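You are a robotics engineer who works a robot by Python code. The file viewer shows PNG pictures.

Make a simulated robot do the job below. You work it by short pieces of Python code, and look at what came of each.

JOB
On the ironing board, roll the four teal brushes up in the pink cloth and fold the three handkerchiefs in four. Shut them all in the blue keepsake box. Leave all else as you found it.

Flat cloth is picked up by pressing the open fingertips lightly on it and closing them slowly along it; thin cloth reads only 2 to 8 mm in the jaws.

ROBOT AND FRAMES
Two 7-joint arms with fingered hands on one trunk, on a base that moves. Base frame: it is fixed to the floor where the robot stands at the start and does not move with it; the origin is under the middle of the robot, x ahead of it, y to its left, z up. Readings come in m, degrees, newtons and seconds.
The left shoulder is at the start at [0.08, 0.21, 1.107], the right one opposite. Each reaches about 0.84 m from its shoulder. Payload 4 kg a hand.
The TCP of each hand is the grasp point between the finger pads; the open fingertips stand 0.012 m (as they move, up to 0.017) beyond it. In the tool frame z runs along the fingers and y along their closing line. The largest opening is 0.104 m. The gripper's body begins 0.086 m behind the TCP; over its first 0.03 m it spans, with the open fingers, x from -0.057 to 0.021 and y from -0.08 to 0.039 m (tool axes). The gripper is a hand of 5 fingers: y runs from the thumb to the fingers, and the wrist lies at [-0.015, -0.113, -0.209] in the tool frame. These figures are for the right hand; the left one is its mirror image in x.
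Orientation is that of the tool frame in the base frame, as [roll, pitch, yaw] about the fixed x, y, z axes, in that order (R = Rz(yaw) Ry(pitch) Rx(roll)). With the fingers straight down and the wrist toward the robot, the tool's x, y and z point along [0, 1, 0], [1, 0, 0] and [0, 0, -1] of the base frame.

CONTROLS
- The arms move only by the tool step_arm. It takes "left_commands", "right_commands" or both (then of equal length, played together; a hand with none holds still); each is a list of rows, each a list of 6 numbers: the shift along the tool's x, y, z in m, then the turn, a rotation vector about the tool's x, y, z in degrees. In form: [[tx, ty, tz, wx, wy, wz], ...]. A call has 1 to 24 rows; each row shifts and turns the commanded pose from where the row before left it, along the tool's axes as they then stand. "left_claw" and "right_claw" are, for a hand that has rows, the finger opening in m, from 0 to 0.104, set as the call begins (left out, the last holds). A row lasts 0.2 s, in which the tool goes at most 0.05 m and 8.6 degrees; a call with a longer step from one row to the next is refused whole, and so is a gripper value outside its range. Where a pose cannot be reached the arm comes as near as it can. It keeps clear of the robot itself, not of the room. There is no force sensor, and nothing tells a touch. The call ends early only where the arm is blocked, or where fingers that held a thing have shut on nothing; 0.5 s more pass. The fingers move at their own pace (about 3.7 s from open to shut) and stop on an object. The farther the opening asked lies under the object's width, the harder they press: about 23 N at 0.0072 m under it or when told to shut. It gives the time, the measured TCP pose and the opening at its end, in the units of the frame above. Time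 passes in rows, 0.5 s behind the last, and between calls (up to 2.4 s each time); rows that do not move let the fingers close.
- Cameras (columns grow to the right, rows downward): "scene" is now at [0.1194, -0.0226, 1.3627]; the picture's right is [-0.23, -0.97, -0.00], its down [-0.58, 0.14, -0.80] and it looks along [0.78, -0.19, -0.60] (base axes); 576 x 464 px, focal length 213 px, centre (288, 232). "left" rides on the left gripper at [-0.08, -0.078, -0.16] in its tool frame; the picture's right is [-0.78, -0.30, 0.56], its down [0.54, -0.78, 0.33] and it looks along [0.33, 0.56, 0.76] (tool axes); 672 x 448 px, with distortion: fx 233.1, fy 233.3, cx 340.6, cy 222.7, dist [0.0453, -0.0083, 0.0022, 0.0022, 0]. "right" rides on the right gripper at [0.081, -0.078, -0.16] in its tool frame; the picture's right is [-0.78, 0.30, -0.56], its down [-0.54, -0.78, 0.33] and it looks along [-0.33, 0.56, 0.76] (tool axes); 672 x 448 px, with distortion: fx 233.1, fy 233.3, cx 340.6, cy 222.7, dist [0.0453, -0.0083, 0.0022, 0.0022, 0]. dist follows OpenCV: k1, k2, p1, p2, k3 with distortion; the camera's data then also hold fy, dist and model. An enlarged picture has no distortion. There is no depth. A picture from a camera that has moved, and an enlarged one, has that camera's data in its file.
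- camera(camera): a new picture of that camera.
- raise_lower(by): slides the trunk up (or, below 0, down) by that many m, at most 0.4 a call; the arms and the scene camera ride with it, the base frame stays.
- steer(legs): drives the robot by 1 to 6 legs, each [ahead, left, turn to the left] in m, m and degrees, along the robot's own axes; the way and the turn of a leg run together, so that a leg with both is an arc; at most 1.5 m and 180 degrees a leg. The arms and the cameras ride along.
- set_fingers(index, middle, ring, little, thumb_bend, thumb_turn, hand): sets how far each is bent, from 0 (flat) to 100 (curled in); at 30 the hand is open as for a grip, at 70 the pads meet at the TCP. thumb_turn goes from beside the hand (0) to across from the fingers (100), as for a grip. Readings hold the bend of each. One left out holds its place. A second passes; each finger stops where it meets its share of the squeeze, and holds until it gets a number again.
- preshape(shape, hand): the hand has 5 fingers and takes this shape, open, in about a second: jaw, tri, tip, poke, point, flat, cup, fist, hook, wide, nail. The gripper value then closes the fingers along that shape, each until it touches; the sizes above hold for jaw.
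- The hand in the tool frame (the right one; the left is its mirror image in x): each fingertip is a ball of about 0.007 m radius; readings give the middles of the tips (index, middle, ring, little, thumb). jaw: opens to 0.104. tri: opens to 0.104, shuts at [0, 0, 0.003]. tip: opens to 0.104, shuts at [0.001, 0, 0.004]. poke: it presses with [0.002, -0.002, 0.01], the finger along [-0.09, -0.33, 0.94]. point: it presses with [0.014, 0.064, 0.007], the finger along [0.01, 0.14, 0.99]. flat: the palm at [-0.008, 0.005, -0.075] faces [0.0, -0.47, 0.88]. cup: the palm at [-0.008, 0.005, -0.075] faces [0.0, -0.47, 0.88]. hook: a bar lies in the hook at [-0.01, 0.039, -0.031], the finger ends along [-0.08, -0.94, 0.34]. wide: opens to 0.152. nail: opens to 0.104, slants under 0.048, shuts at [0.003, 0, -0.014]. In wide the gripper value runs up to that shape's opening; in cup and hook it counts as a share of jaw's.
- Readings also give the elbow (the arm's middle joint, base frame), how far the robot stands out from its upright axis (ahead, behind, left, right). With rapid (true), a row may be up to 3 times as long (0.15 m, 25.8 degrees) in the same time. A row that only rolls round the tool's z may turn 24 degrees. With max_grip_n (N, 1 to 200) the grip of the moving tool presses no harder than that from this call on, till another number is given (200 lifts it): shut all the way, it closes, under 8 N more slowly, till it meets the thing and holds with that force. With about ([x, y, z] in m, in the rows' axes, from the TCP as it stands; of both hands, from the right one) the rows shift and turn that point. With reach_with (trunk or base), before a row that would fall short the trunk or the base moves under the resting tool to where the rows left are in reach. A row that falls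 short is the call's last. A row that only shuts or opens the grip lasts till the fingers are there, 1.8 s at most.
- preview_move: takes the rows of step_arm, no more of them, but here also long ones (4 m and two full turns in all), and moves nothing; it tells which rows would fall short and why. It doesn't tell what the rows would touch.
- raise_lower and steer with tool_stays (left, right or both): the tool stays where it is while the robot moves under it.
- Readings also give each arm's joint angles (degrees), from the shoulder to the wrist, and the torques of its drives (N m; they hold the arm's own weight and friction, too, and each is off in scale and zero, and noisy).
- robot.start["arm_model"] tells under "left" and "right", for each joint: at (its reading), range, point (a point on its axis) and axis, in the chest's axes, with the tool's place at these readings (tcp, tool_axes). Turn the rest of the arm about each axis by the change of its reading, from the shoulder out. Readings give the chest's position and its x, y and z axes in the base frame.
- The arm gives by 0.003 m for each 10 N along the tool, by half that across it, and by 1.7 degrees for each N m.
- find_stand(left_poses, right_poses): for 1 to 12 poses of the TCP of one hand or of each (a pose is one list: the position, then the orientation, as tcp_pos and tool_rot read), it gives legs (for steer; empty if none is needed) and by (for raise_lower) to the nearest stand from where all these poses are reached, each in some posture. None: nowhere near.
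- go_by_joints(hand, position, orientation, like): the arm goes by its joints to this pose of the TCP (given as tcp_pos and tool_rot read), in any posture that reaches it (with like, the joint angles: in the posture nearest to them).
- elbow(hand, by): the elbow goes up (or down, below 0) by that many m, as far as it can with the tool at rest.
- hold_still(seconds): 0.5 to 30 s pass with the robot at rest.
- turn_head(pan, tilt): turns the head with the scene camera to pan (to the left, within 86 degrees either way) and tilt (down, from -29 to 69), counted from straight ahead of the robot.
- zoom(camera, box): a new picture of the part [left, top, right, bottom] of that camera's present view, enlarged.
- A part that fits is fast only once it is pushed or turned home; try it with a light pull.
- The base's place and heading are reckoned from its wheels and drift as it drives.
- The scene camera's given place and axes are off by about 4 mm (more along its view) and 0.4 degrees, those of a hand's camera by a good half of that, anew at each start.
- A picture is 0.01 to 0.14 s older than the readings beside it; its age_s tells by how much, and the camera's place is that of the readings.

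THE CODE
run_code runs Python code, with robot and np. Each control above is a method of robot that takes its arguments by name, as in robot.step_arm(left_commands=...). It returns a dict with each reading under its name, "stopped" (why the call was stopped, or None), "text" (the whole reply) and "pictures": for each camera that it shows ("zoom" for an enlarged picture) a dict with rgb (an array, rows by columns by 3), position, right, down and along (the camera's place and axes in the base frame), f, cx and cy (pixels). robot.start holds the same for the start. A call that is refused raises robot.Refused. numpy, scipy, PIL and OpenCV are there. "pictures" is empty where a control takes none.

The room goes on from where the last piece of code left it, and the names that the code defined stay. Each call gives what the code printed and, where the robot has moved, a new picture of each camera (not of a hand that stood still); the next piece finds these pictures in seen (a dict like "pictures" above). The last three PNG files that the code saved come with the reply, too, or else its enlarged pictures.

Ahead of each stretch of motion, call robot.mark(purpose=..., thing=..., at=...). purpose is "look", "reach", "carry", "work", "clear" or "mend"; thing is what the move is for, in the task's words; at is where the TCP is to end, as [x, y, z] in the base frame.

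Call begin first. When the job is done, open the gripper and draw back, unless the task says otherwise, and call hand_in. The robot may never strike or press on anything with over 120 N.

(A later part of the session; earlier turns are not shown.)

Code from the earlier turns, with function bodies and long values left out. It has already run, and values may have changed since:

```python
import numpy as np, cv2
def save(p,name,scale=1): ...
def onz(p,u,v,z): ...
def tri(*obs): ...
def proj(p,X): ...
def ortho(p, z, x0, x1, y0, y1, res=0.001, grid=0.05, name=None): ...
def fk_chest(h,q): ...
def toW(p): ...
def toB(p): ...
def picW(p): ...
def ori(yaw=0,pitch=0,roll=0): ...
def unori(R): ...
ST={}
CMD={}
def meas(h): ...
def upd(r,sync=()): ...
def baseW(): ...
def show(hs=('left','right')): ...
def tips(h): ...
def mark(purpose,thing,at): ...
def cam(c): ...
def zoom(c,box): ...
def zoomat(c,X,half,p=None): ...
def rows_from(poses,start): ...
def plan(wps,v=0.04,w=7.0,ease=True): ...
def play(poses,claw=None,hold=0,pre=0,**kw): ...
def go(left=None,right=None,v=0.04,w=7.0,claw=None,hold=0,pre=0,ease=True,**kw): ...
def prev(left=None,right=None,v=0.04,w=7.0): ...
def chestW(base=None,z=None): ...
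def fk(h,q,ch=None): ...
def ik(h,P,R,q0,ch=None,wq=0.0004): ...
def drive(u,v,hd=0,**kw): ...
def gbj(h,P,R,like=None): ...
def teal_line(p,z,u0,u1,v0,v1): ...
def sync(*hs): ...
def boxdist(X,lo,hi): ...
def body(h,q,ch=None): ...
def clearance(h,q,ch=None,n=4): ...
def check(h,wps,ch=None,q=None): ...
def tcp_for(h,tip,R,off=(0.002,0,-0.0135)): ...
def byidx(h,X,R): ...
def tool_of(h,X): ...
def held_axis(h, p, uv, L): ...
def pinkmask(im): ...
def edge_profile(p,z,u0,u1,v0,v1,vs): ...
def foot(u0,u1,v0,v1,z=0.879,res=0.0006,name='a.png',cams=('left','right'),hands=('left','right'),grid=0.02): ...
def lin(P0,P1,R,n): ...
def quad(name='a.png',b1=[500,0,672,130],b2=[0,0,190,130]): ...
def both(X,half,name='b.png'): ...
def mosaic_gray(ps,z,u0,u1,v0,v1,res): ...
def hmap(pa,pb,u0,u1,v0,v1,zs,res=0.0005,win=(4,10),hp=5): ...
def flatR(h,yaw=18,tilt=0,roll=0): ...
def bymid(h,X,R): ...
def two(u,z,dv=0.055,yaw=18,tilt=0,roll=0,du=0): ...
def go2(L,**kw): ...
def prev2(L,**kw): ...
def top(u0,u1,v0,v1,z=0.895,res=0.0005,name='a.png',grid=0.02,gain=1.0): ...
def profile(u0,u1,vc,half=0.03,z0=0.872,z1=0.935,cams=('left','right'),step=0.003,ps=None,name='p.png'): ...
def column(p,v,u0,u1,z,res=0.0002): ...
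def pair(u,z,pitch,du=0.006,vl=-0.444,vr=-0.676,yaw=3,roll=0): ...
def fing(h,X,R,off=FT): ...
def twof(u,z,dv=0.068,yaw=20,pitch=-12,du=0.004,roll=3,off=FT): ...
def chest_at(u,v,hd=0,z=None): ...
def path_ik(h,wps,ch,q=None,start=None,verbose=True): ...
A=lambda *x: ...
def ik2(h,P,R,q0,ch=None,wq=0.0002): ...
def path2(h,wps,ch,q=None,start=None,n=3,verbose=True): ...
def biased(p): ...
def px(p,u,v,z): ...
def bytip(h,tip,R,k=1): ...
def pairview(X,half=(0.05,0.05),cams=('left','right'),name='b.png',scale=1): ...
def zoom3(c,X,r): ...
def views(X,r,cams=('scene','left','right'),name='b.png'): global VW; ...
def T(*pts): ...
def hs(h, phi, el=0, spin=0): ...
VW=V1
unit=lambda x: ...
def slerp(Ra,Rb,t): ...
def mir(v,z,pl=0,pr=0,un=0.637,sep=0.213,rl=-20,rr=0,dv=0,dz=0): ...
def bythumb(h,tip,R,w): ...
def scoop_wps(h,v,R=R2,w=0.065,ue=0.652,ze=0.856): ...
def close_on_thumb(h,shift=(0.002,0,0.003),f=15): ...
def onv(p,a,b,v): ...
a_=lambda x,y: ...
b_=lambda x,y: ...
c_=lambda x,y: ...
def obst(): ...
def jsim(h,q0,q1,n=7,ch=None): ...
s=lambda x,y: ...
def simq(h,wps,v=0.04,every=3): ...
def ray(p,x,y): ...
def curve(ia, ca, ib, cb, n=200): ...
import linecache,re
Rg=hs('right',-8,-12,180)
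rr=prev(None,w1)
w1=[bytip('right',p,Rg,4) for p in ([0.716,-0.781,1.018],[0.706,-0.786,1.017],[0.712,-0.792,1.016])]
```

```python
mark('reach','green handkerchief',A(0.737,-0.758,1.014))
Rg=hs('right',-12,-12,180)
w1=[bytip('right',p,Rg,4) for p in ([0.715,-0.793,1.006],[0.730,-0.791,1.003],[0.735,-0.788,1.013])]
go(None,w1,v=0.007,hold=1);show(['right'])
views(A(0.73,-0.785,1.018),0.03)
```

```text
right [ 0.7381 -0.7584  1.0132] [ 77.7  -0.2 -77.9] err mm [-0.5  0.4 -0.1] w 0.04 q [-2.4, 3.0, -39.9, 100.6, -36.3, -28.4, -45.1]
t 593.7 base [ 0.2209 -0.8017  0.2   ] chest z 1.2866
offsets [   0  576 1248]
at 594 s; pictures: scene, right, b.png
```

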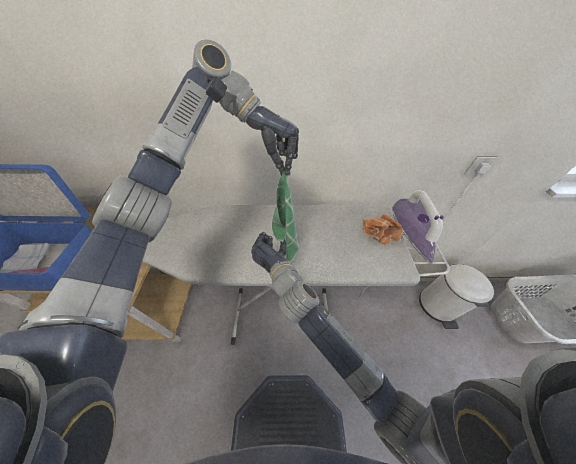

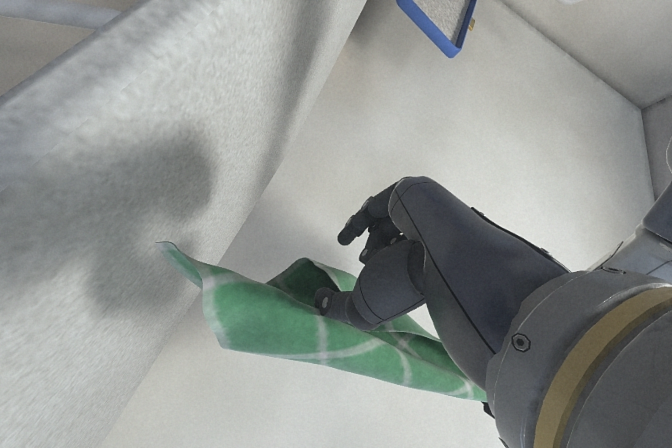

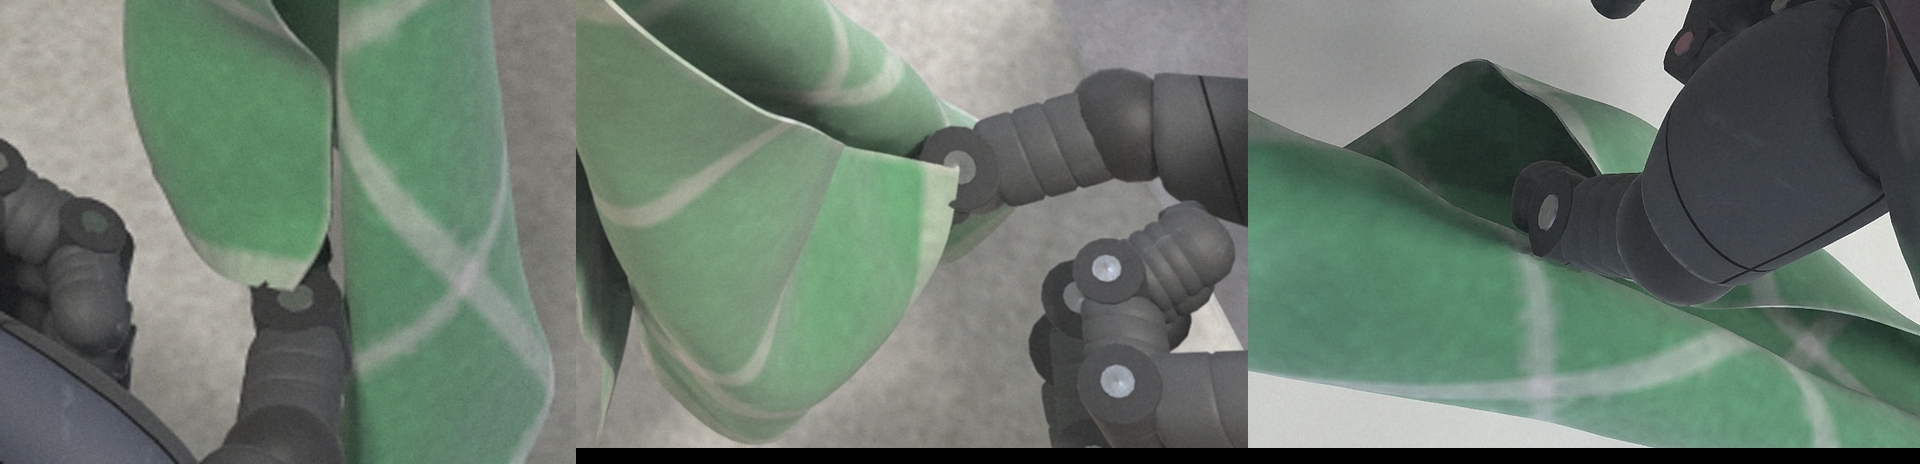

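```python
print('tip',T((290,290),(959,169)))
print('axle',T((295,298),(958,165)), 'thumb tip',CMD['right'][0]+CMD['right'][1]@np.array(ST['right_fingertips'][4]))
print('hang');_=curve(0,[(310,262),(328,222),(331,150),(329,75)],1,[(959,169),(915,161),(845,147),(800,122),(750,107),(680,60)])
print('bottom');_=curve(0,[(255,285),(225,278),(190,243),(160,180),(135,110)],1,[(959,169),(950,210),(935,265),(900,322),(850,375),(800,420),(760,442)])
print('bottom L/R');_=curve(1,[(950,210),(935,265),(900,322),(850,375)],2,[(1600,178),(1570,135),(1530,95),(1490,63),(1470,61),(1430,90),(1390,125),(1345,148)])
```

```text
tip (array([ 0.7152, -0.788 ,  1.0324]), 0.0008)
axle (array([ 0.7148, -0.7891,  1.0305]), 0.001) thumb tip [ 0.735 -0.788  1.013]
hang
(310, 262) [ 0.7199 -0.7908  1.034 ] 0.0
(328, 222) [ 0.727  -0.7941  1.0367] 0.0001
(331, 150) [ 0.7337 -0.7946  1.0491] 0.0001
(329, 75) [ 0.7382 -0.7944  1.0645] 0.0
bottom
(255, 285) [ 0.7235 -0.7805  1.0225] 0.0
(225, 278) [ 0.7315 -0.7744  1.0141] 0.0001
(190, 243) [ 0.7772 -0.7643  0.9662] 0.0
(160, 180) [ 0.7677 -0.7602  0.9987] 0.0003
(135, 110) [ 0.7658 -0.7566  1.0225] 0.0003
bottom L/R
(950, 210) [ 0.7182 -0.7946  0.9689] 0.0033
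(935, 265) [ 0.727  -0.785   0.9746] 0.0
(900, 322) [ 0.7397 -0.7755  0.9787] 0.0
(850, 375) [ 0.7548 -0.768   0.9825] 0.0001
at 594 s; pictures: none, as the robot has not moved
```

```python
Rg=hs('right',-8,-12,212)
w1=[bytip('right',[0.733,-0.790,1.018],Rg,4)]
rr=prev(None,w1)
mark('reach','green handkerchief',w1[-1][0])
go(None,w1,v=0.01,w=6);show(['right'])
views(A(0.73,-0.785,1.022),0.03)
```

```text
6 rows; every row is in reach
right fingertips at the last pose, as now bent (base frame): [[0.671, -0.812, 1.047], [0.614, -0.831, 1.047], [0.606, -0.841, 1.062], [0.599, -0.846, 1.072], [0.653, -0.858, 1.018]]
right [ 0.7371 -0.7655  1.0334] [ 74.5  31.1 -75.9] err mm [-0.1 -0.1 -0.1] w 0.04 q [-1.8, -2.5, -36.6, 96.6, -106.3, -15.7, 46.0]
t 596.0 base [ 0.2209 -0.8017  0.2   ] chest z 1.2866
offsets [   0  576 1248]
at 596 s; pictures: scene, right, b.png
```

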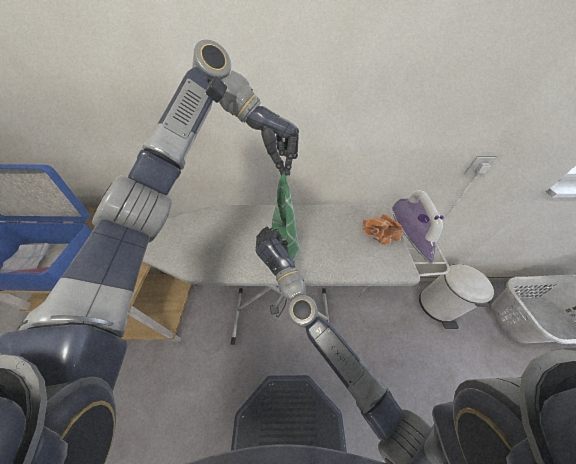

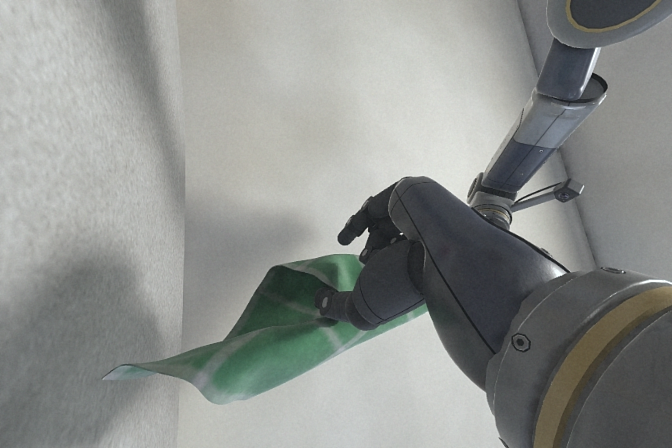

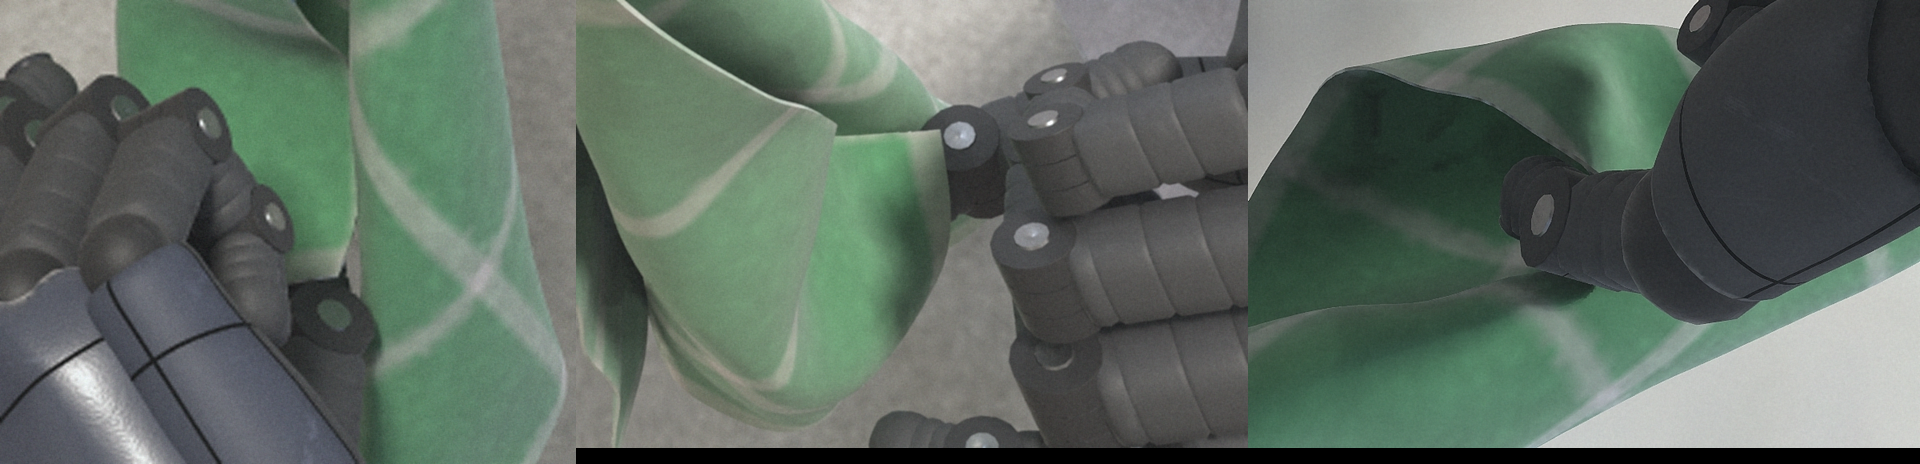

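```python
close_on_thumb('right',(0,0.002,0.001));show(['right']);print(np.round(ST['right_fingertips'],4))
views(A(0.73,-0.785,1.022),0.03)
```

```text
right [ 0.733  -0.7797  1.0245] [ 74.5  31.1 -75.9] err mm [ 0.2 -0.1  0.2] w 0.0 q [-2.8, -5.5, -32.3, 97.2, -120.0, -13.2, 58.8]
t 598.6 base [ 0.2209 -0.8017  0.2   ] chest z 1.2866
[[ 0.0005  0.005   0.0045]
 [-0.0079 -0.0038 -0.0524]
 [-0.0239 -0.0064 -0.0606]
 [-0.0357 -0.0067 -0.067 ]
 [ 0.0001 -0.0075  0.0042]]
offsets [   0  576 1248]
at 599 s; pictures: scene, right, b.png
```

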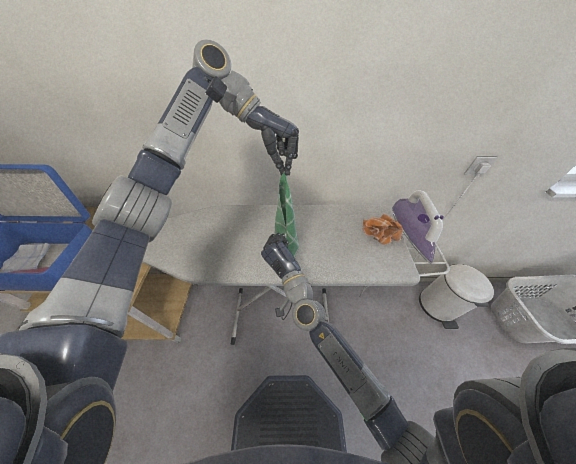

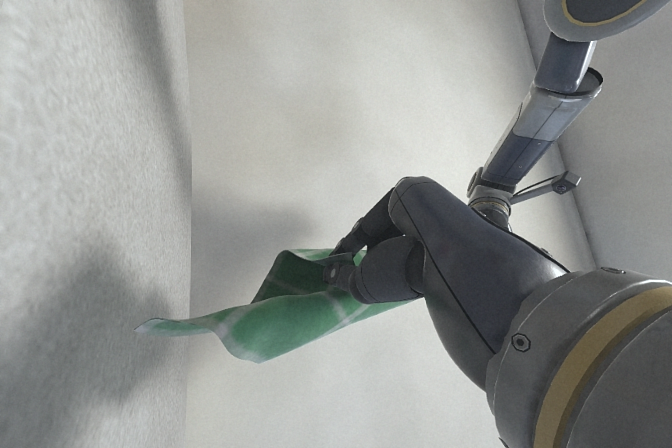

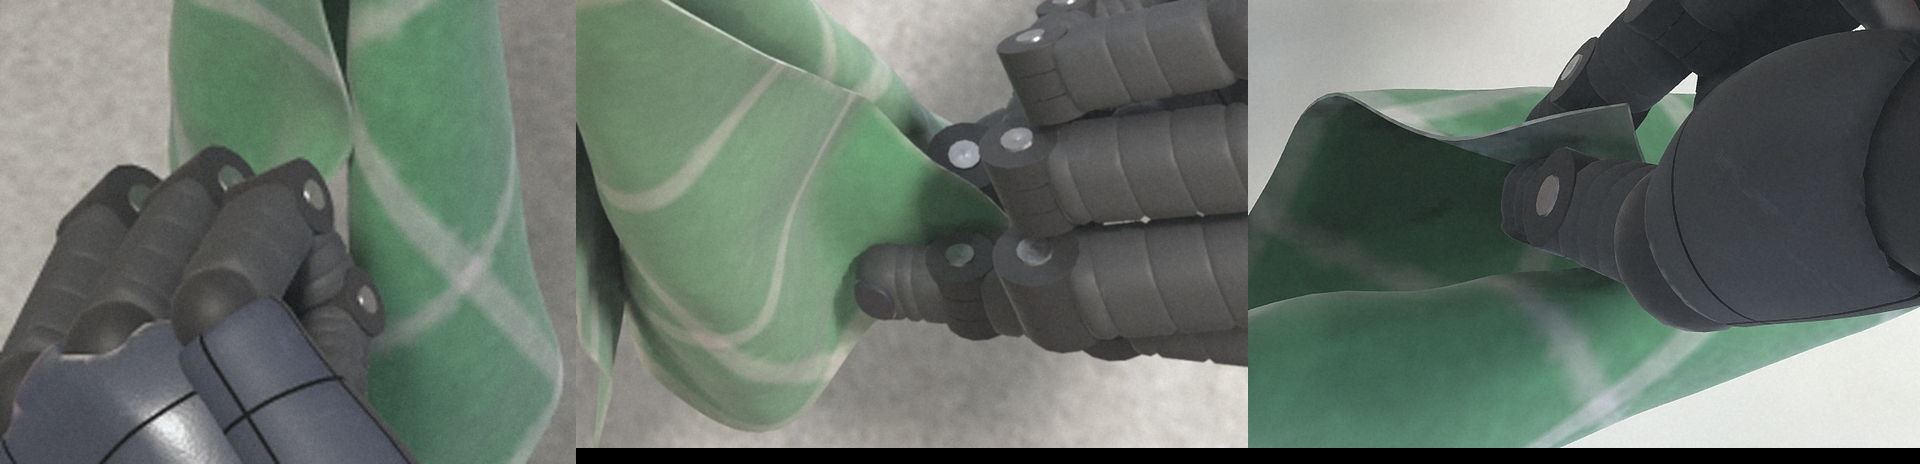

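```python
def intool(h,i,x,y,yy=0.0):
    zs,off=VW;P,R=meas(h);o,d=ray(zs[i],x-off[i],y);o=R.T@(o-P);d=R.T@d;t=(yy-o[1])/d[1];return (o+t*d).round(4)
for p in [(1628,104),(1560,116),(1500,133),(1460,139),(1642,160)]: print(p,intool('right',2,*p,-0.001),intool('right',2,*p,0.002))
for p in [(1005,215),(960,175),(900,128),(865,98),(870,322),(840,365)]: print(p,intool('right',1,*p,-0.001))
def spread_wps(sep=0.205):
    pass
lw=[(A(0.775,-0.80,1.225),ori(-90,5,-18)),(A(0.78,-0.79,1.205),ori(-90,0,-18))]
rw=[(A(0.655,-0.785,1.085),ori(85,8,-55)),(A(0.585,-0.79,1.20),ori(90,0,-20))]
prev(lw,rw);simq('right',rw);path2('right',rw,chestW(),start=CMD['right'])
```

```text
(1628, 104) [ 0.01   -0.001  -0.0338] [ 0.0073  0.002  -0.0289]
(1560, 116) [ 0.0132 -0.001  -0.0188] [ 0.0106  0.002  -0.0133]
(1500, 133) [ 0.015  -0.001  -0.0016] [0.0124 0.002  0.0045]
(1460, 139) [ 0.0175 -0.001   0.0092] [0.015  0.002  0.0158]
(1642, 160) [-0.0031 -0.001  -0.021 ] [-0.0064  0.002  -0.0156]
(1005, 215) [-0.0035 -0.001  -0.023 ]
(960, 175) [-0.0162 -0.001  -0.0187]
(900, 128) [-0.0314 -0.001  -0.0124]
(865, 98) [-0.0409 -0.001  -0.009 ]
(870, 322) [ 0.0165 -0.001   0.0149]
(840, 365) [ 0.0266 -0.001   0.0263]
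12 rows; every row is in reach
left fingertips at the last pose, as now bent (base frame): [[0.696, -0.864, 1.202], [0.725, -0.863, 1.259], [0.743, -0.863, 1.26], [0.756, -0.863, 1.26], [0.701, -0.857, 1.2]]
right fingertips at the last pose, as now bent (base frame): [[0.506, -0.838, 1.196], [0.493, -0.846, 1.256], [0.506, -0.849, 1.268], [0.514, -0.851, 1.278], [0.506, -0.851, 1.196]]
   [   3.   -7.  -36.  100. -109.   -8.   46.] 0.0001 [ 0.249 -1.018  0.991]
   [  55.  -28.  -69.  120. -158.   42.   69.] 0.0 [ 0.201 -0.898  1.027]
   [ 105.  -13. -125.  131. -162.   81.   99.] 0.0121 [ 0.302 -0.95   0.992]
   [ 105.  -29. -119.  137. -162.  110.  100.] 0.0608 [ 0.321 -0.874  1.019]
   [ 105.  -30. -122.  137. -162.  113.  108.] 0.0896 [ 0.323 -0.868  1.022]
  worst (0.107, 'cam', 'board')
   right [ 0.655 -0.785  1.085] e 0.0111 margin 1 q [  89.   -5. -114.  128. -163.   64.  102.] el [ 0.28 -0.99  0.99] [(0.208, 'hand', 'board')]
   right [ 0.585 -0.79   1.2  ] e 0.1085 margin 1 q [ 106.  -33. -123.  137. -163.  114.  107.] el [ 0.33 -0.86  1.03] [(0.276, 'hand', 'board')]
at 599 s; pictures: scene
```

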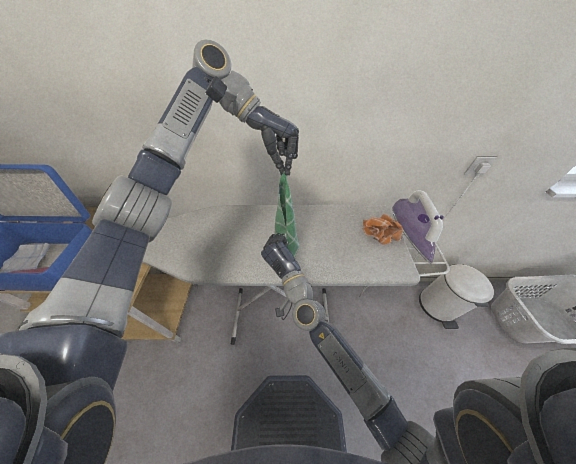

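```python
lw=[(A(0.77,-0.80,1.232),ori(-89,7,-18)),(A(0.775,-0.795,1.222),ori(-90,4,-18)),(A(0.78,-0.79,1.21),ori(-90,0,-18))]
rw=[(A(0.70,-0.785,1.04),ori(88,-3,-80)),(A(0.63,-0.79,1.10),ori(90,-6,-55)),(A(0.578,-0.79,1.19),ori(90,0,-15))]
for a,b in zip(lw,rw): print(np.linalg.norm(a[0]-b[0]))
prev(lw,rw);simq('right',rw,every=2);path2('right',rw,chestW(),start=CMD['right'],n=6)
path2('left',lw,chestW(),start=CMD['left'],n=2)
```

```text
0.2049121763097547
0.1895626545498875
0.20298768435548012
17 rows; right hand would fall short: row 16, 17 (row 16: the arm would meet the robot's body; short by 0.003 m and 1.0 degrees; another posture of the arm reaches the last pose; with reach_with the robot looks for a place from which the rows are in reach)
left fingertips at the last pose, as now bent (base frame): [[0.696, -0.864, 1.207], [0.725, -0.863, 1.264], [0.743, -0.863, 1.265], [0.756, -0.863, 1.265], [0.701, -0.857, 1.205]]
right fingertips at the last pose, as now bent (base frame): [[0.499, -0.838, 1.185], [0.491, -0.846, 1.247], [0.505, -0.849, 1.258], [0.514, -0.851, 1.267], [0.498, -0.851, 1.186]]
   [  -0.   -6.  -33.   98. -117.   -9.   53.] 0.0 [ 0.257 -1.02   0.99 ]
   [  37.  -13.  -60.  104. -140.   13.   56.] 0.0 [ 0.231 -0.976  0.997]
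   [  40.  -16.  -61.  110. -152.   26.   56.] 0.0 [ 0.224 -0.965  1.   ]
   [  41.  -19.  -61.  117. -159.   35.   57.] 0.0 [ 0.211 -0.952  1.007]
   [  51.   16.  -84.  129. -162.   64.  107.] 0.0168 [ 0.339 -1.085  0.999]
   [  30.   62.  -82.  132. -149.   79.  162.] 0.0 [ 0.523 -1.156  1.145]
   [  24.   69.  -66.  129. -126.   87.  166.] 0.0 [ 0.548 -1.14   1.171]
   [  22.   73.  -54.  122. -108.   93.  169.] 0.0 [ 0.56  -1.129  1.188]
   [  17.   70.  -45.  117. -103.  100.  170.] 0.0 [ 0.565 -1.104  1.174]
  worst (0.096, 'cam', 'board')
   right [ 0.7   -0.785  1.04 ] e 0.0001 margin 20 q [  62.  -38.  -65.  114. -144.   43.   21.] el [ 0.2  -0.85  1.06] [(0.143, 'cam', 'board')]
   right [ 0.63 -0.79  1.1 ] e 0.0002 margin 1 q [  32.   47.  -84.  132. -163.   77.  149.] el [ 0.48 -1.14  1.08] [(0.21, 'upper', 'board')]
   right [ 0.578 -0.79   1.19 ] e 0.0002 margin 1 q [  21.   74.  -50.  117. -100.   95.  171.] el [ 0.56 -1.13  1.19] [(0.194, 'upper', 'iron')]
   left [ 0.77  -0.8    1.232] e 0.0 margin 20 q [  9. 100. -80.  34. 134. -95. -51.] el [ 0.59 -0.52  1.34] [(0.205, 'wrist', 'wall')]
   left [ 0.775 -0.795  1.222] e 0.0001 margin 18 q [  7. 101. -84.  29. 134. -97. -53.] el [ 0.59 -0.53  1.34] [(0.198, 'wrist', 'wall')]
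   left [ 0.78 -0.79  1.21] e 0.0001 margin 16 q [  4. 102. -88.  26. 134. -99. -54.] el [ 0.59 -0.55  1.35] [(0.193, 'wrist', 'wall')]
at 599 s; pictures: scene
```

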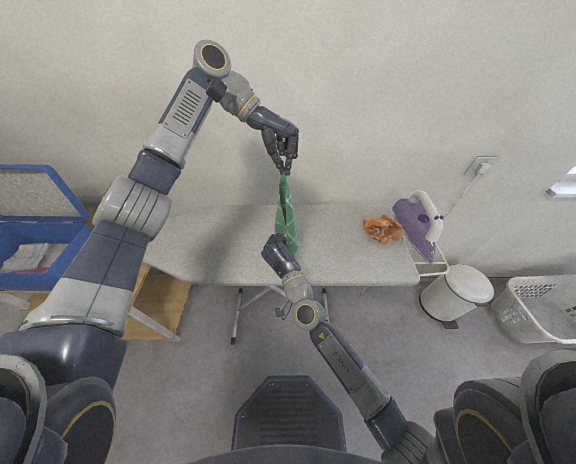

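```python
rw=[(A(0.715,-0.785,1.035),ori(64,2,-74)),(A(0.64,-0.79,1.09),ori(72,0,-50)),(A(0.578,-0.79,1.19),ori(90,0,-15))]
prev(lw,rw);simq('right',rw,every=2);path2('right',rw,chestW(),start=CMD['right'],n=8)
```

```text
16 rows; every row is in reach
left fingertips at the last pose, as now bent (base frame): [[0.696, -0.864, 1.207], [0.725, -0.863, 1.264], [0.743, -0.863, 1.265], [0.756, -0.863, 1.265], [0.701, -0.857, 1.205]]
right fingertips at the last pose, as now bent (base frame): [[0.499, -0.838, 1.186], [0.491, -0.846, 1.247], [0.505, -0.849, 1.258], [0.514, -0.851, 1.267], [0.498, -0.851, 1.186]]
   [ -1.  -5. -35.  98. -98. -14.  35.] 0.0001 [ 0.263 -1.021  0.989]
   [ -6.   1. -39. 102. -61. -34. -11.] 0.0 [ 0.294 -1.023  0.987]
   [ -8.   5. -42. 104. -53. -48. -24.] 0.0 [ 0.316 -1.021  0.987]
   [ -8.   5. -42. 114. -38. -57. -37.] 0.0 [ 0.316 -1.021  0.987]
   [-10.  14. -39. 127. -15. -82. -43.] 0.0 [ 0.364 -1.011  0.993]
   [ -12.   29.  -30.  130.    6. -103.  -40.] 0.0 [ 0.432 -0.992  1.016]
   [  -1.   47.  -34.  127.   38. -113.  -24.] 0.0 [ 0.513 -1.017  1.072]
   [   5.   60.  -33.  119.   63. -113.  -15.] 0.0 [ 0.552 -1.041  1.122]
   [   6.   62.  -32.  117.   67. -113.  -14.] 0.0 [ 0.557 -1.043  1.131]
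  worst (0.101, 'cam', 'board')
   right [ 0.715 -0.785  1.035] e 0.0 margin 42 q [ -9.   5. -42. 105. -51. -49. -26.] el [ 0.32 -1.02  0.99] [(0.15, 'cam', 'board')]
   right [ 0.64 -0.79  1.09] e 0.0 margin 19 q [-13.  16. -35. 128. -12. -85. -44.] el [ 0.37 -1.01  0.99] [(0.227, 'hand', 'board')]
   right [ 0.578 -0.79   1.19 ] e 0.0 margin 12 q [ -87.  109.   74.  117.  -75. -103. -122.] el [ 0.3  -0.72  1.38] [(0.344, 'hand', 'board')]
at 599 s; pictures: scene
```

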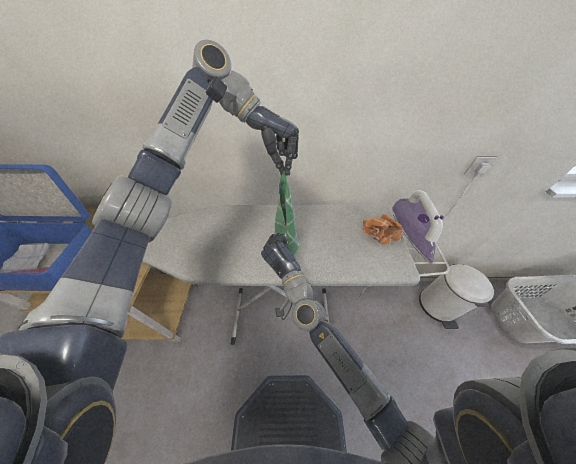

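```python
lw=[(A(0.77,-0.80,1.228),ori(-89,7,-18)),(A(0.778,-0.795,1.205),ori(-90,4,-18)),(A(0.785,-0.79,1.18),ori(-90,0,-18))]
rw=[(A(0.715,-0.785,1.035),ori(64,2,-74)),(A(0.635,-0.79,1.08),ori(72,0,-50)),(A(0.579,-0.79,1.163),ori(90,0,-15))]
ps=plan({'left':lw,'right':rw});print(np.round([np.linalg.norm(a[0]-b[0]) for a,b in zip(ps['left'],ps['right'])],3))
rr=prev(lw,rw)
if 'every row is in reach' in rr['text']:
    mark('work','green handkerchief',rw[-1][0])
    go(lw,rw,hold=2);show()
    views(A(0.68,-0.79,1.07),0.17)
```

```text
[0.213 0.212 0.21  0.206 0.203 0.198 0.192 0.189 0.19  0.19  0.192 0.196 0.2   0.203 0.206 0.207]
16 rows; every row is in reach
left fingertips at the last pose, as now bent (base frame): [[0.701, -0.865, 1.177], [0.73, -0.864, 1.234], [0.748, -0.864, 1.235], [0.761, -0.864, 1.235], [0.706, -0.857, 1.176]]
right fingertips at the last pose, as now bent (base frame): [[0.5, -0.838, 1.159], [0.492, -0.846, 1.22], [0.506, -0.849, 1.231], [0.515, -0.851, 1.24], [0.499, -0.851, 1.159]]
left [ 0.7855 -0.791   1.1803] [-90.2   0.1 -18.1] err mm [ 0.5 -1.   0.3] w 0.0 q [2.2, 90.5, -52.0, 28.0, 97.7, -104.1, -51.7]
right [ 0.5786 -0.7901  1.1637] [ 90.    0.1 -14.9] err mm [-0.4 -0.1  0.7] w 0.0 q [1.7, 54.1, -29.1, 119.2, 59.7, -115.4, -19.2]
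t 602.9 base [ 0.2209 -0.8017  0.2   ] chest z 1.2863
offsets [   0  576 1248]
at 603 s; pictures: scene, right, left, b.png
```

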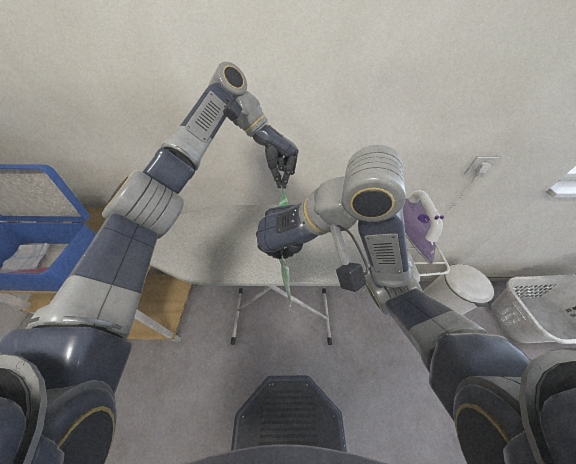

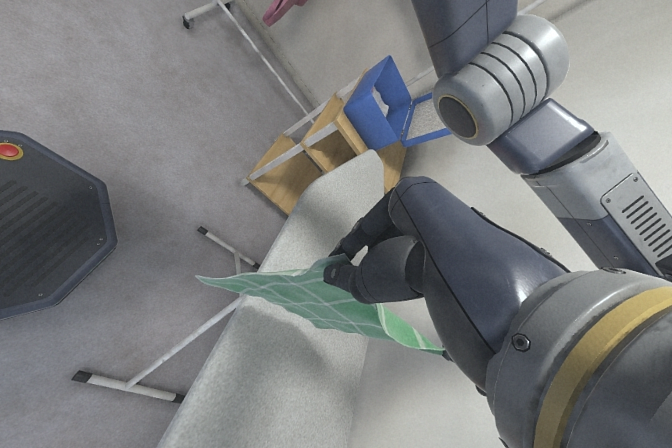

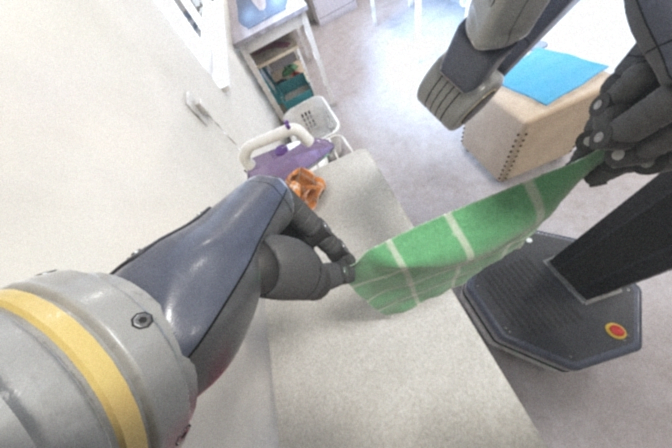

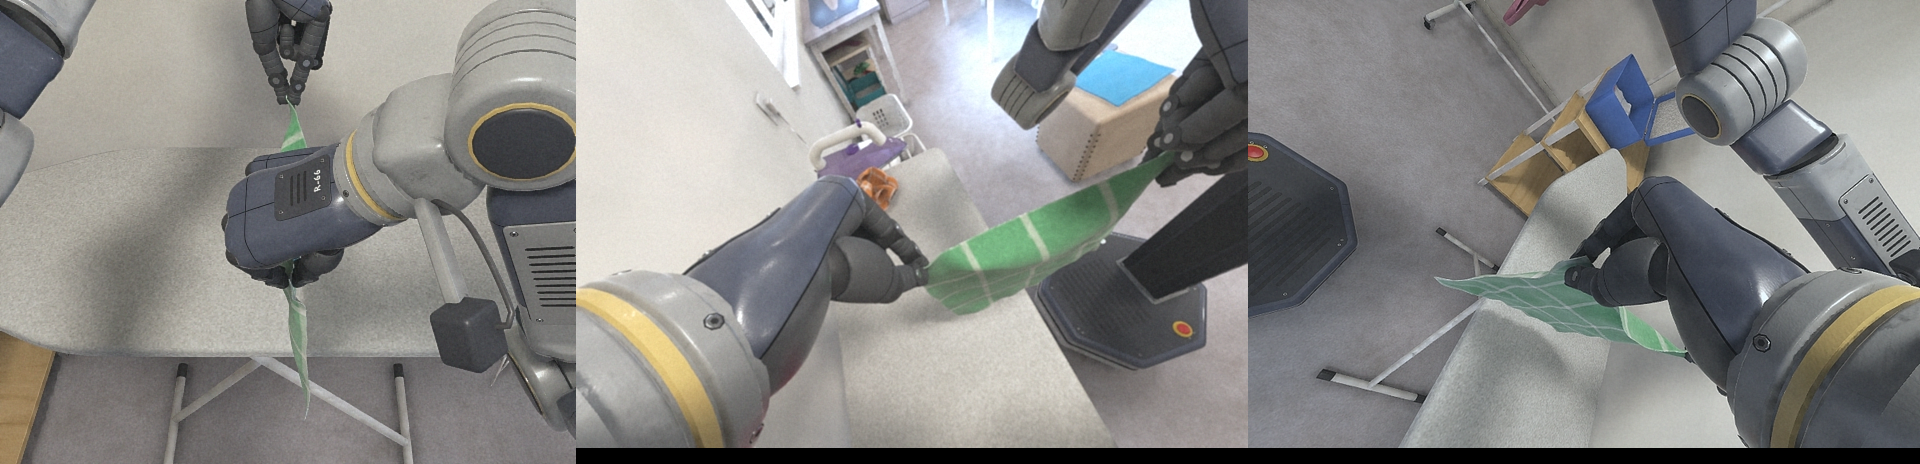

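```python
ks=sorted([k for k in linecache.cache if re.fullmatch(r'code\d+',k)],key=lambda k:int(k[4:]))
mark('work','green handkerchief',A(0.85,-0.613,0.99))
drive(0.285,-0.80,0);show()
V0=-0.038
def mirg(v,z,pl,pr,off,un=0.638,sep=0.21,rl=-18,rr=-10):
    return (A(un+sep,v+V0,z),ori(-90,pl,rl)),(A(un,v+V0+off[0],z+off[1]),ori(90,pr,rr))
L=[mirg(-0.778,1.135,0,0,(0,-0.017),sep=0.208),mirg(-0.755,1.095,3,-5,(-0.001,-0.017)),mirg(-0.665,1.03,5,-8,(-0.006,-0.016)),mirg(-0.575,0.99,6,-10,(-0.010,-0.014))]
rr=prev2(L,v=0.022)
simq('left',[a for a,b in L]);simq('right',[b for a,b in L])
```

```text
left [ 0.8504 -0.7927  1.18  ] [-90.5   0.1 -18.1] err mm [0. 0. 0.] w 0.0 q [2.2, 90.5, -51.9, 28.3, 97.8, -104.2, -51.5]
right [ 0.6439 -0.7908  1.1627] [ 89.7   0.1 -14.8] err mm [0. 0. 0.] w 0.0 q [1.7, 53.9, -29.1, 119.3, 59.6, -115.4, -19.2]
t 605.0 base [ 0.2824 -0.7977 -0.4   ] chest z 1.2863
16 rows; every row is in reach
left fingertips at the last pose, as now bent (base frame): [[0.779, -0.694, 0.988], [0.809, -0.687, 1.044], [0.827, -0.687, 1.045], [0.84, -0.687, 1.045], [0.785, -0.687, 0.985]]
right fingertips at the last pose, as now bent (base frame): [[0.573, -0.678, 0.971], [0.572, -0.674, 1.035], [0.587, -0.676, 1.044], [0.598, -0.678, 1.051], [0.573, -0.691, 0.973]]
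   [   1.   89.  -52.   28.   97. -102.  -52.] 0.0 [ 0.669 -0.569  1.269]
   [  7.  78. -53.  34.  96. -97. -58.] 0.0 [ 0.656 -0.538  1.21 ]
   [ 17.  72. -54.  33.  95. -99. -70.] 0.0 [ 0.634 -0.492  1.18 ]
   [  21.   72.  -55.   24.   94. -102.  -83.] 0.0 [ 0.626 -0.473  1.18 ]
  worst (0.124, 'wrist', 'wall')
   [   8.   52.  -32.  120.   63. -113.  -20.] 0.0 [ 0.59  -1.051  1.088]
   [   6.   40.  -45.  115.   47. -105.  -26.] 0.0 [ 0.546 -1.043  1.046]
   [-10.  41. -52.  98.  37. -91. -20.] 0.0 [ 0.557 -0.993  1.053]
   [-18.  45. -52.  88.  36. -85. -18.] 0.0 [ 0.567 -0.962  1.065]
  worst (0.121, 'hand', 'board')
at 605 s; pictures: scene, right, left
```

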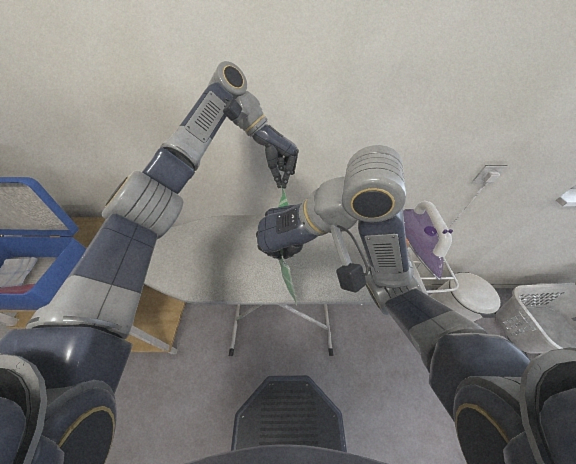

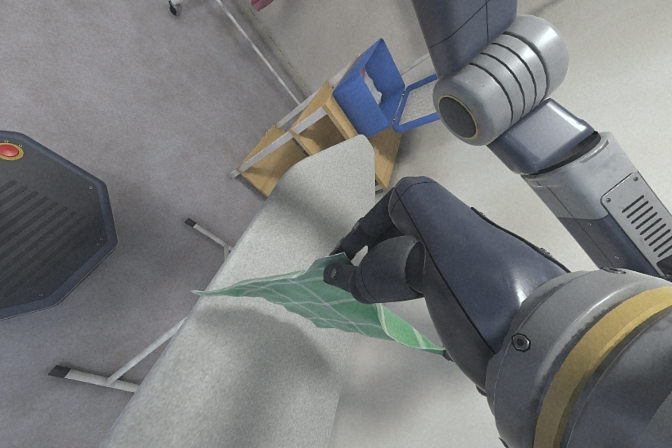

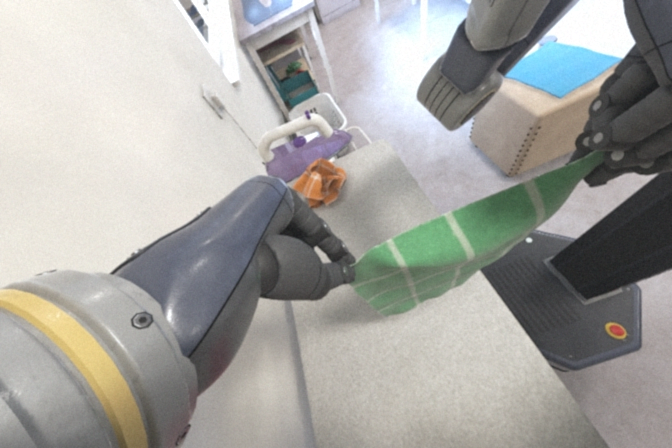

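```python
L[0]=mirg(-0.768,1.135,0,0,(0,-0.017),sep=0.208)
go2(L,v=0.022,hold=1);show()
foot(0.58,0.92,-0.89,-0.56,name='a.png',hands=(),cams=('left','right'))
top(0.58,0.92,-0.92,-0.52,z=0.88,name='b.png')
```

```text
left [ 0.8463 -0.6129  0.9898] [-89.9   5.7 -18.2] err mm [-1.7  0.1 -0.2] w 0.0 q [21.6, 71.2, -54.4, 25.3, 93.8, -102.7, -81.9]
right [ 0.6381 -0.6235  0.9758] [ 89.8  -9.9 -10.2] err mm [ 0.1 -0.5 -0.2] w 0.0 q [-14.2, 48.6, -58.8, 87.9, 39.7, -82.9, -13.8]
t 611.2 base [ 0.2821 -0.7976 -0.4   ] chest z 1.2853
at 611 s; pictures: scene, right, left, a.png, b.png
```

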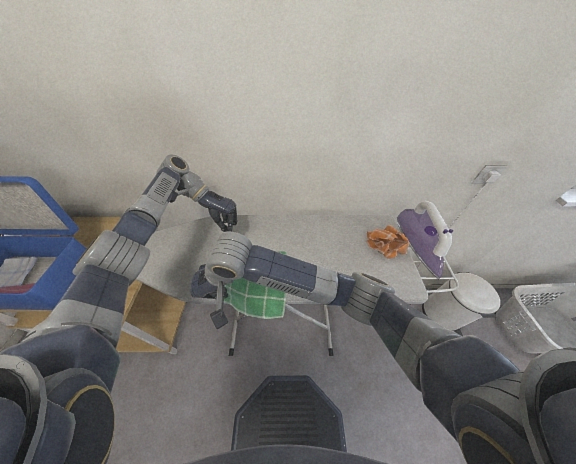

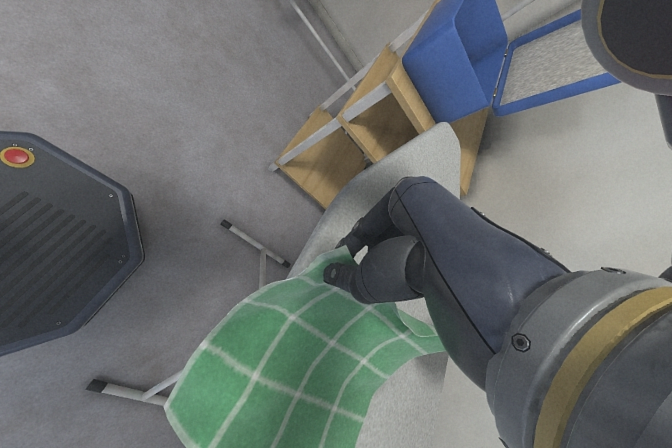

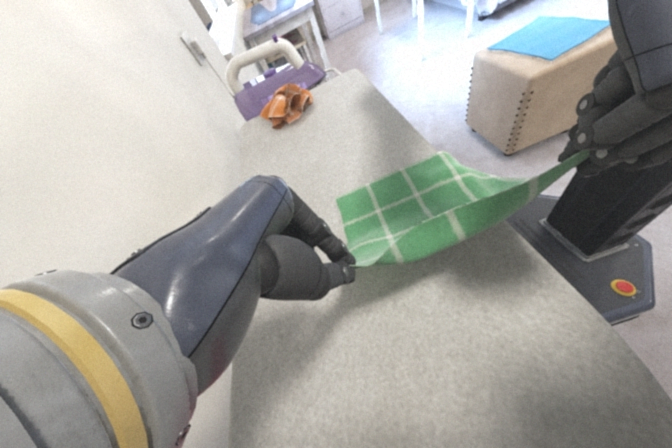

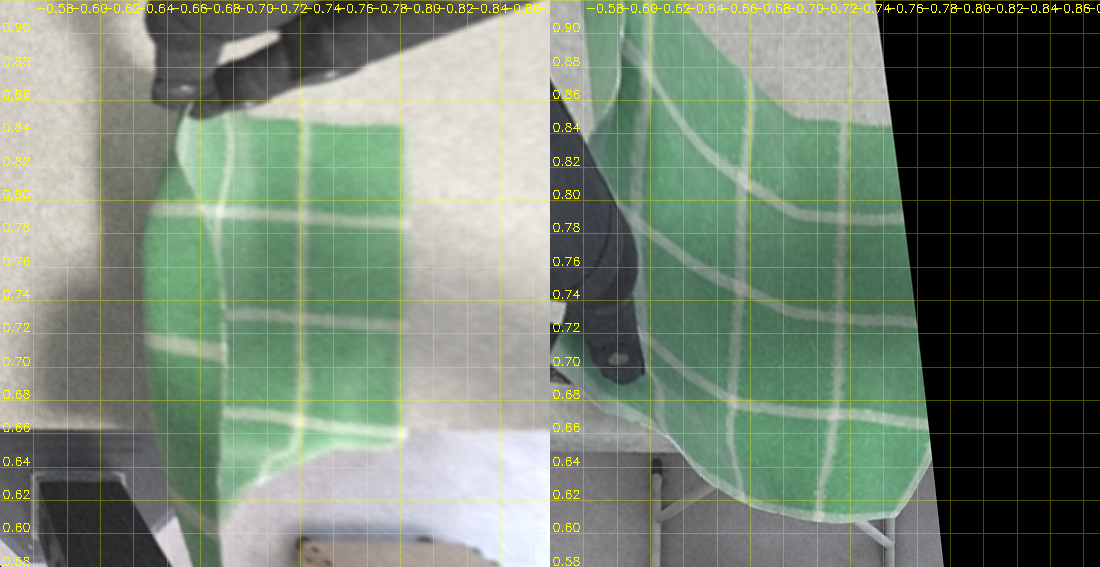

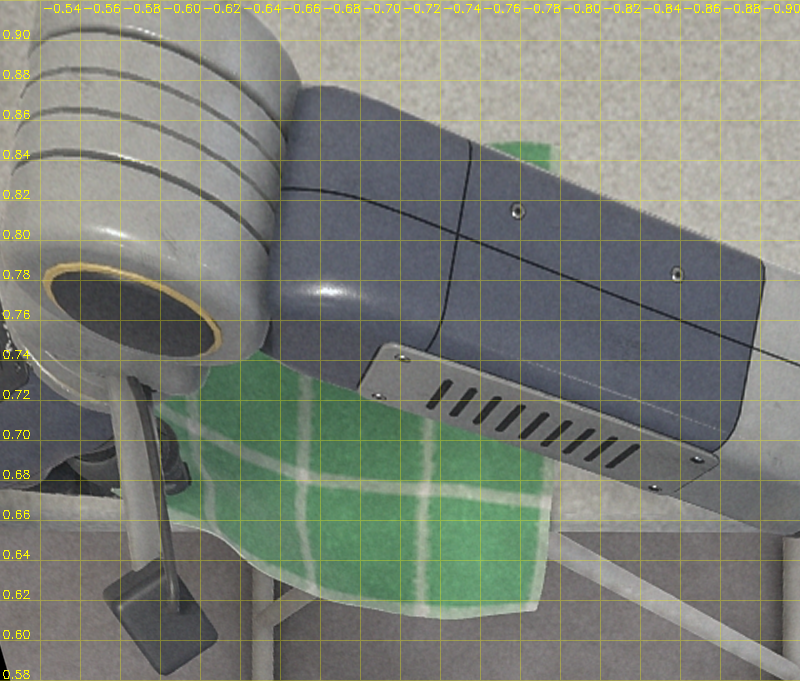

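```python
L=[((A(0.846,-0.668,0.985),ori(-90,-5,-18)),(A(0.634,-0.668,0.970),ori(90,5,-10))),
   ((A(0.842,-0.728,0.958),ori(-72,-16,-14)),(A(0.628,-0.718,0.946),ori(88,22,-8))),
   ((A(0.838,-0.770,0.920),ori(-48,-22,-8)),(A(0.624,-0.750,0.912),ori(85,36,-5)))]
rr=prev2(L,v=0.018,w=6)
simq('left',[a for a,b in L]);simq('right',[b for a,b in L])
if 'every row is in reach' in rr['text']:
    mark('work','green handkerchief',A(0.835,-0.778,0.899))
    go2(L,v=0.018,w=6);show()
    top(0.58,0.92,-0.92,-0.52,z=0.88,name='b.png')
    views(A(0.74,-0.75,0.90),np.array([0.13,0.06,0.03]),name='a.png')
```

```text
13 rows; every row is in reach
left fingertips at the last pose, as now bent (base frame): [[0.756, -0.849, 0.916], [0.782, -0.854, 0.974], [0.796, -0.843, 0.979], [0.806, -0.836, 0.982], [0.755, -0.84, 0.919]]
right fingertips at the last pose, as now bent (base frame): [[0.547, -0.801, 0.912], [0.543, -0.844, 0.959], [0.558, -0.853, 0.964], [0.569, -0.86, 0.968], [0.547, -0.812, 0.904]]
   [  19.   72.  -56.   26.   93. -101.  -80.] 0.0 [ 0.628 -0.48   1.18 ]
   [ 14.  70. -61.  39.  85. -91. -56.] 0.0 [ 0.633 -0.503  1.17 ]
   [ 13.  66. -66.  50.  74. -81. -27.] 0.0 [ 0.627 -0.51   1.153]
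   [ 10.  64. -69.  53.  66. -76.  -7.] 0.0 [ 0.625 -0.522  1.144]
  worst (0.056, 'hand', 'board')
   [-11.  46. -59.  91.  40. -81. -16.] 0.0 [ 0.575 -0.985  1.07 ]
   [ 14.  23. -62. 106.  41. -71. -36.] 0.0 [ 0.466 -1.051  1.006]
   [ 34.  -6. -48. 105.  57. -75. -78.] 0.0 [ 0.32  -0.994  0.989]
   [ 38. -11. -41.  98.  66. -79. -91.] 0.0 [ 0.302 -0.974  0.994]
  worst (0.037, 'hand', 'board')
left [ 0.8364 -0.7695  0.9208] [-47.9 -21.8  -7.8] err mm [-1.6  0.5  0.8] w 0.0 q [11.7, 63.3, -69.8, 54.9, 65.8, -75.4, -6.6]
right [ 0.6233 -0.7509  0.9122] [85.  36.  -5.4] err mm [-0.7 -0.9  0.2] w 0.0 q [47.0, -13.6, -47.3, 98.9, 63.1, -81.4, -92.4]
t 615.2 base [ 0.2821 -0.7976 -0.4   ] chest z 1.2866
offsets [   0  576 1248]
at 615 s; pictures: scene, right, left, b.png, a.png
```

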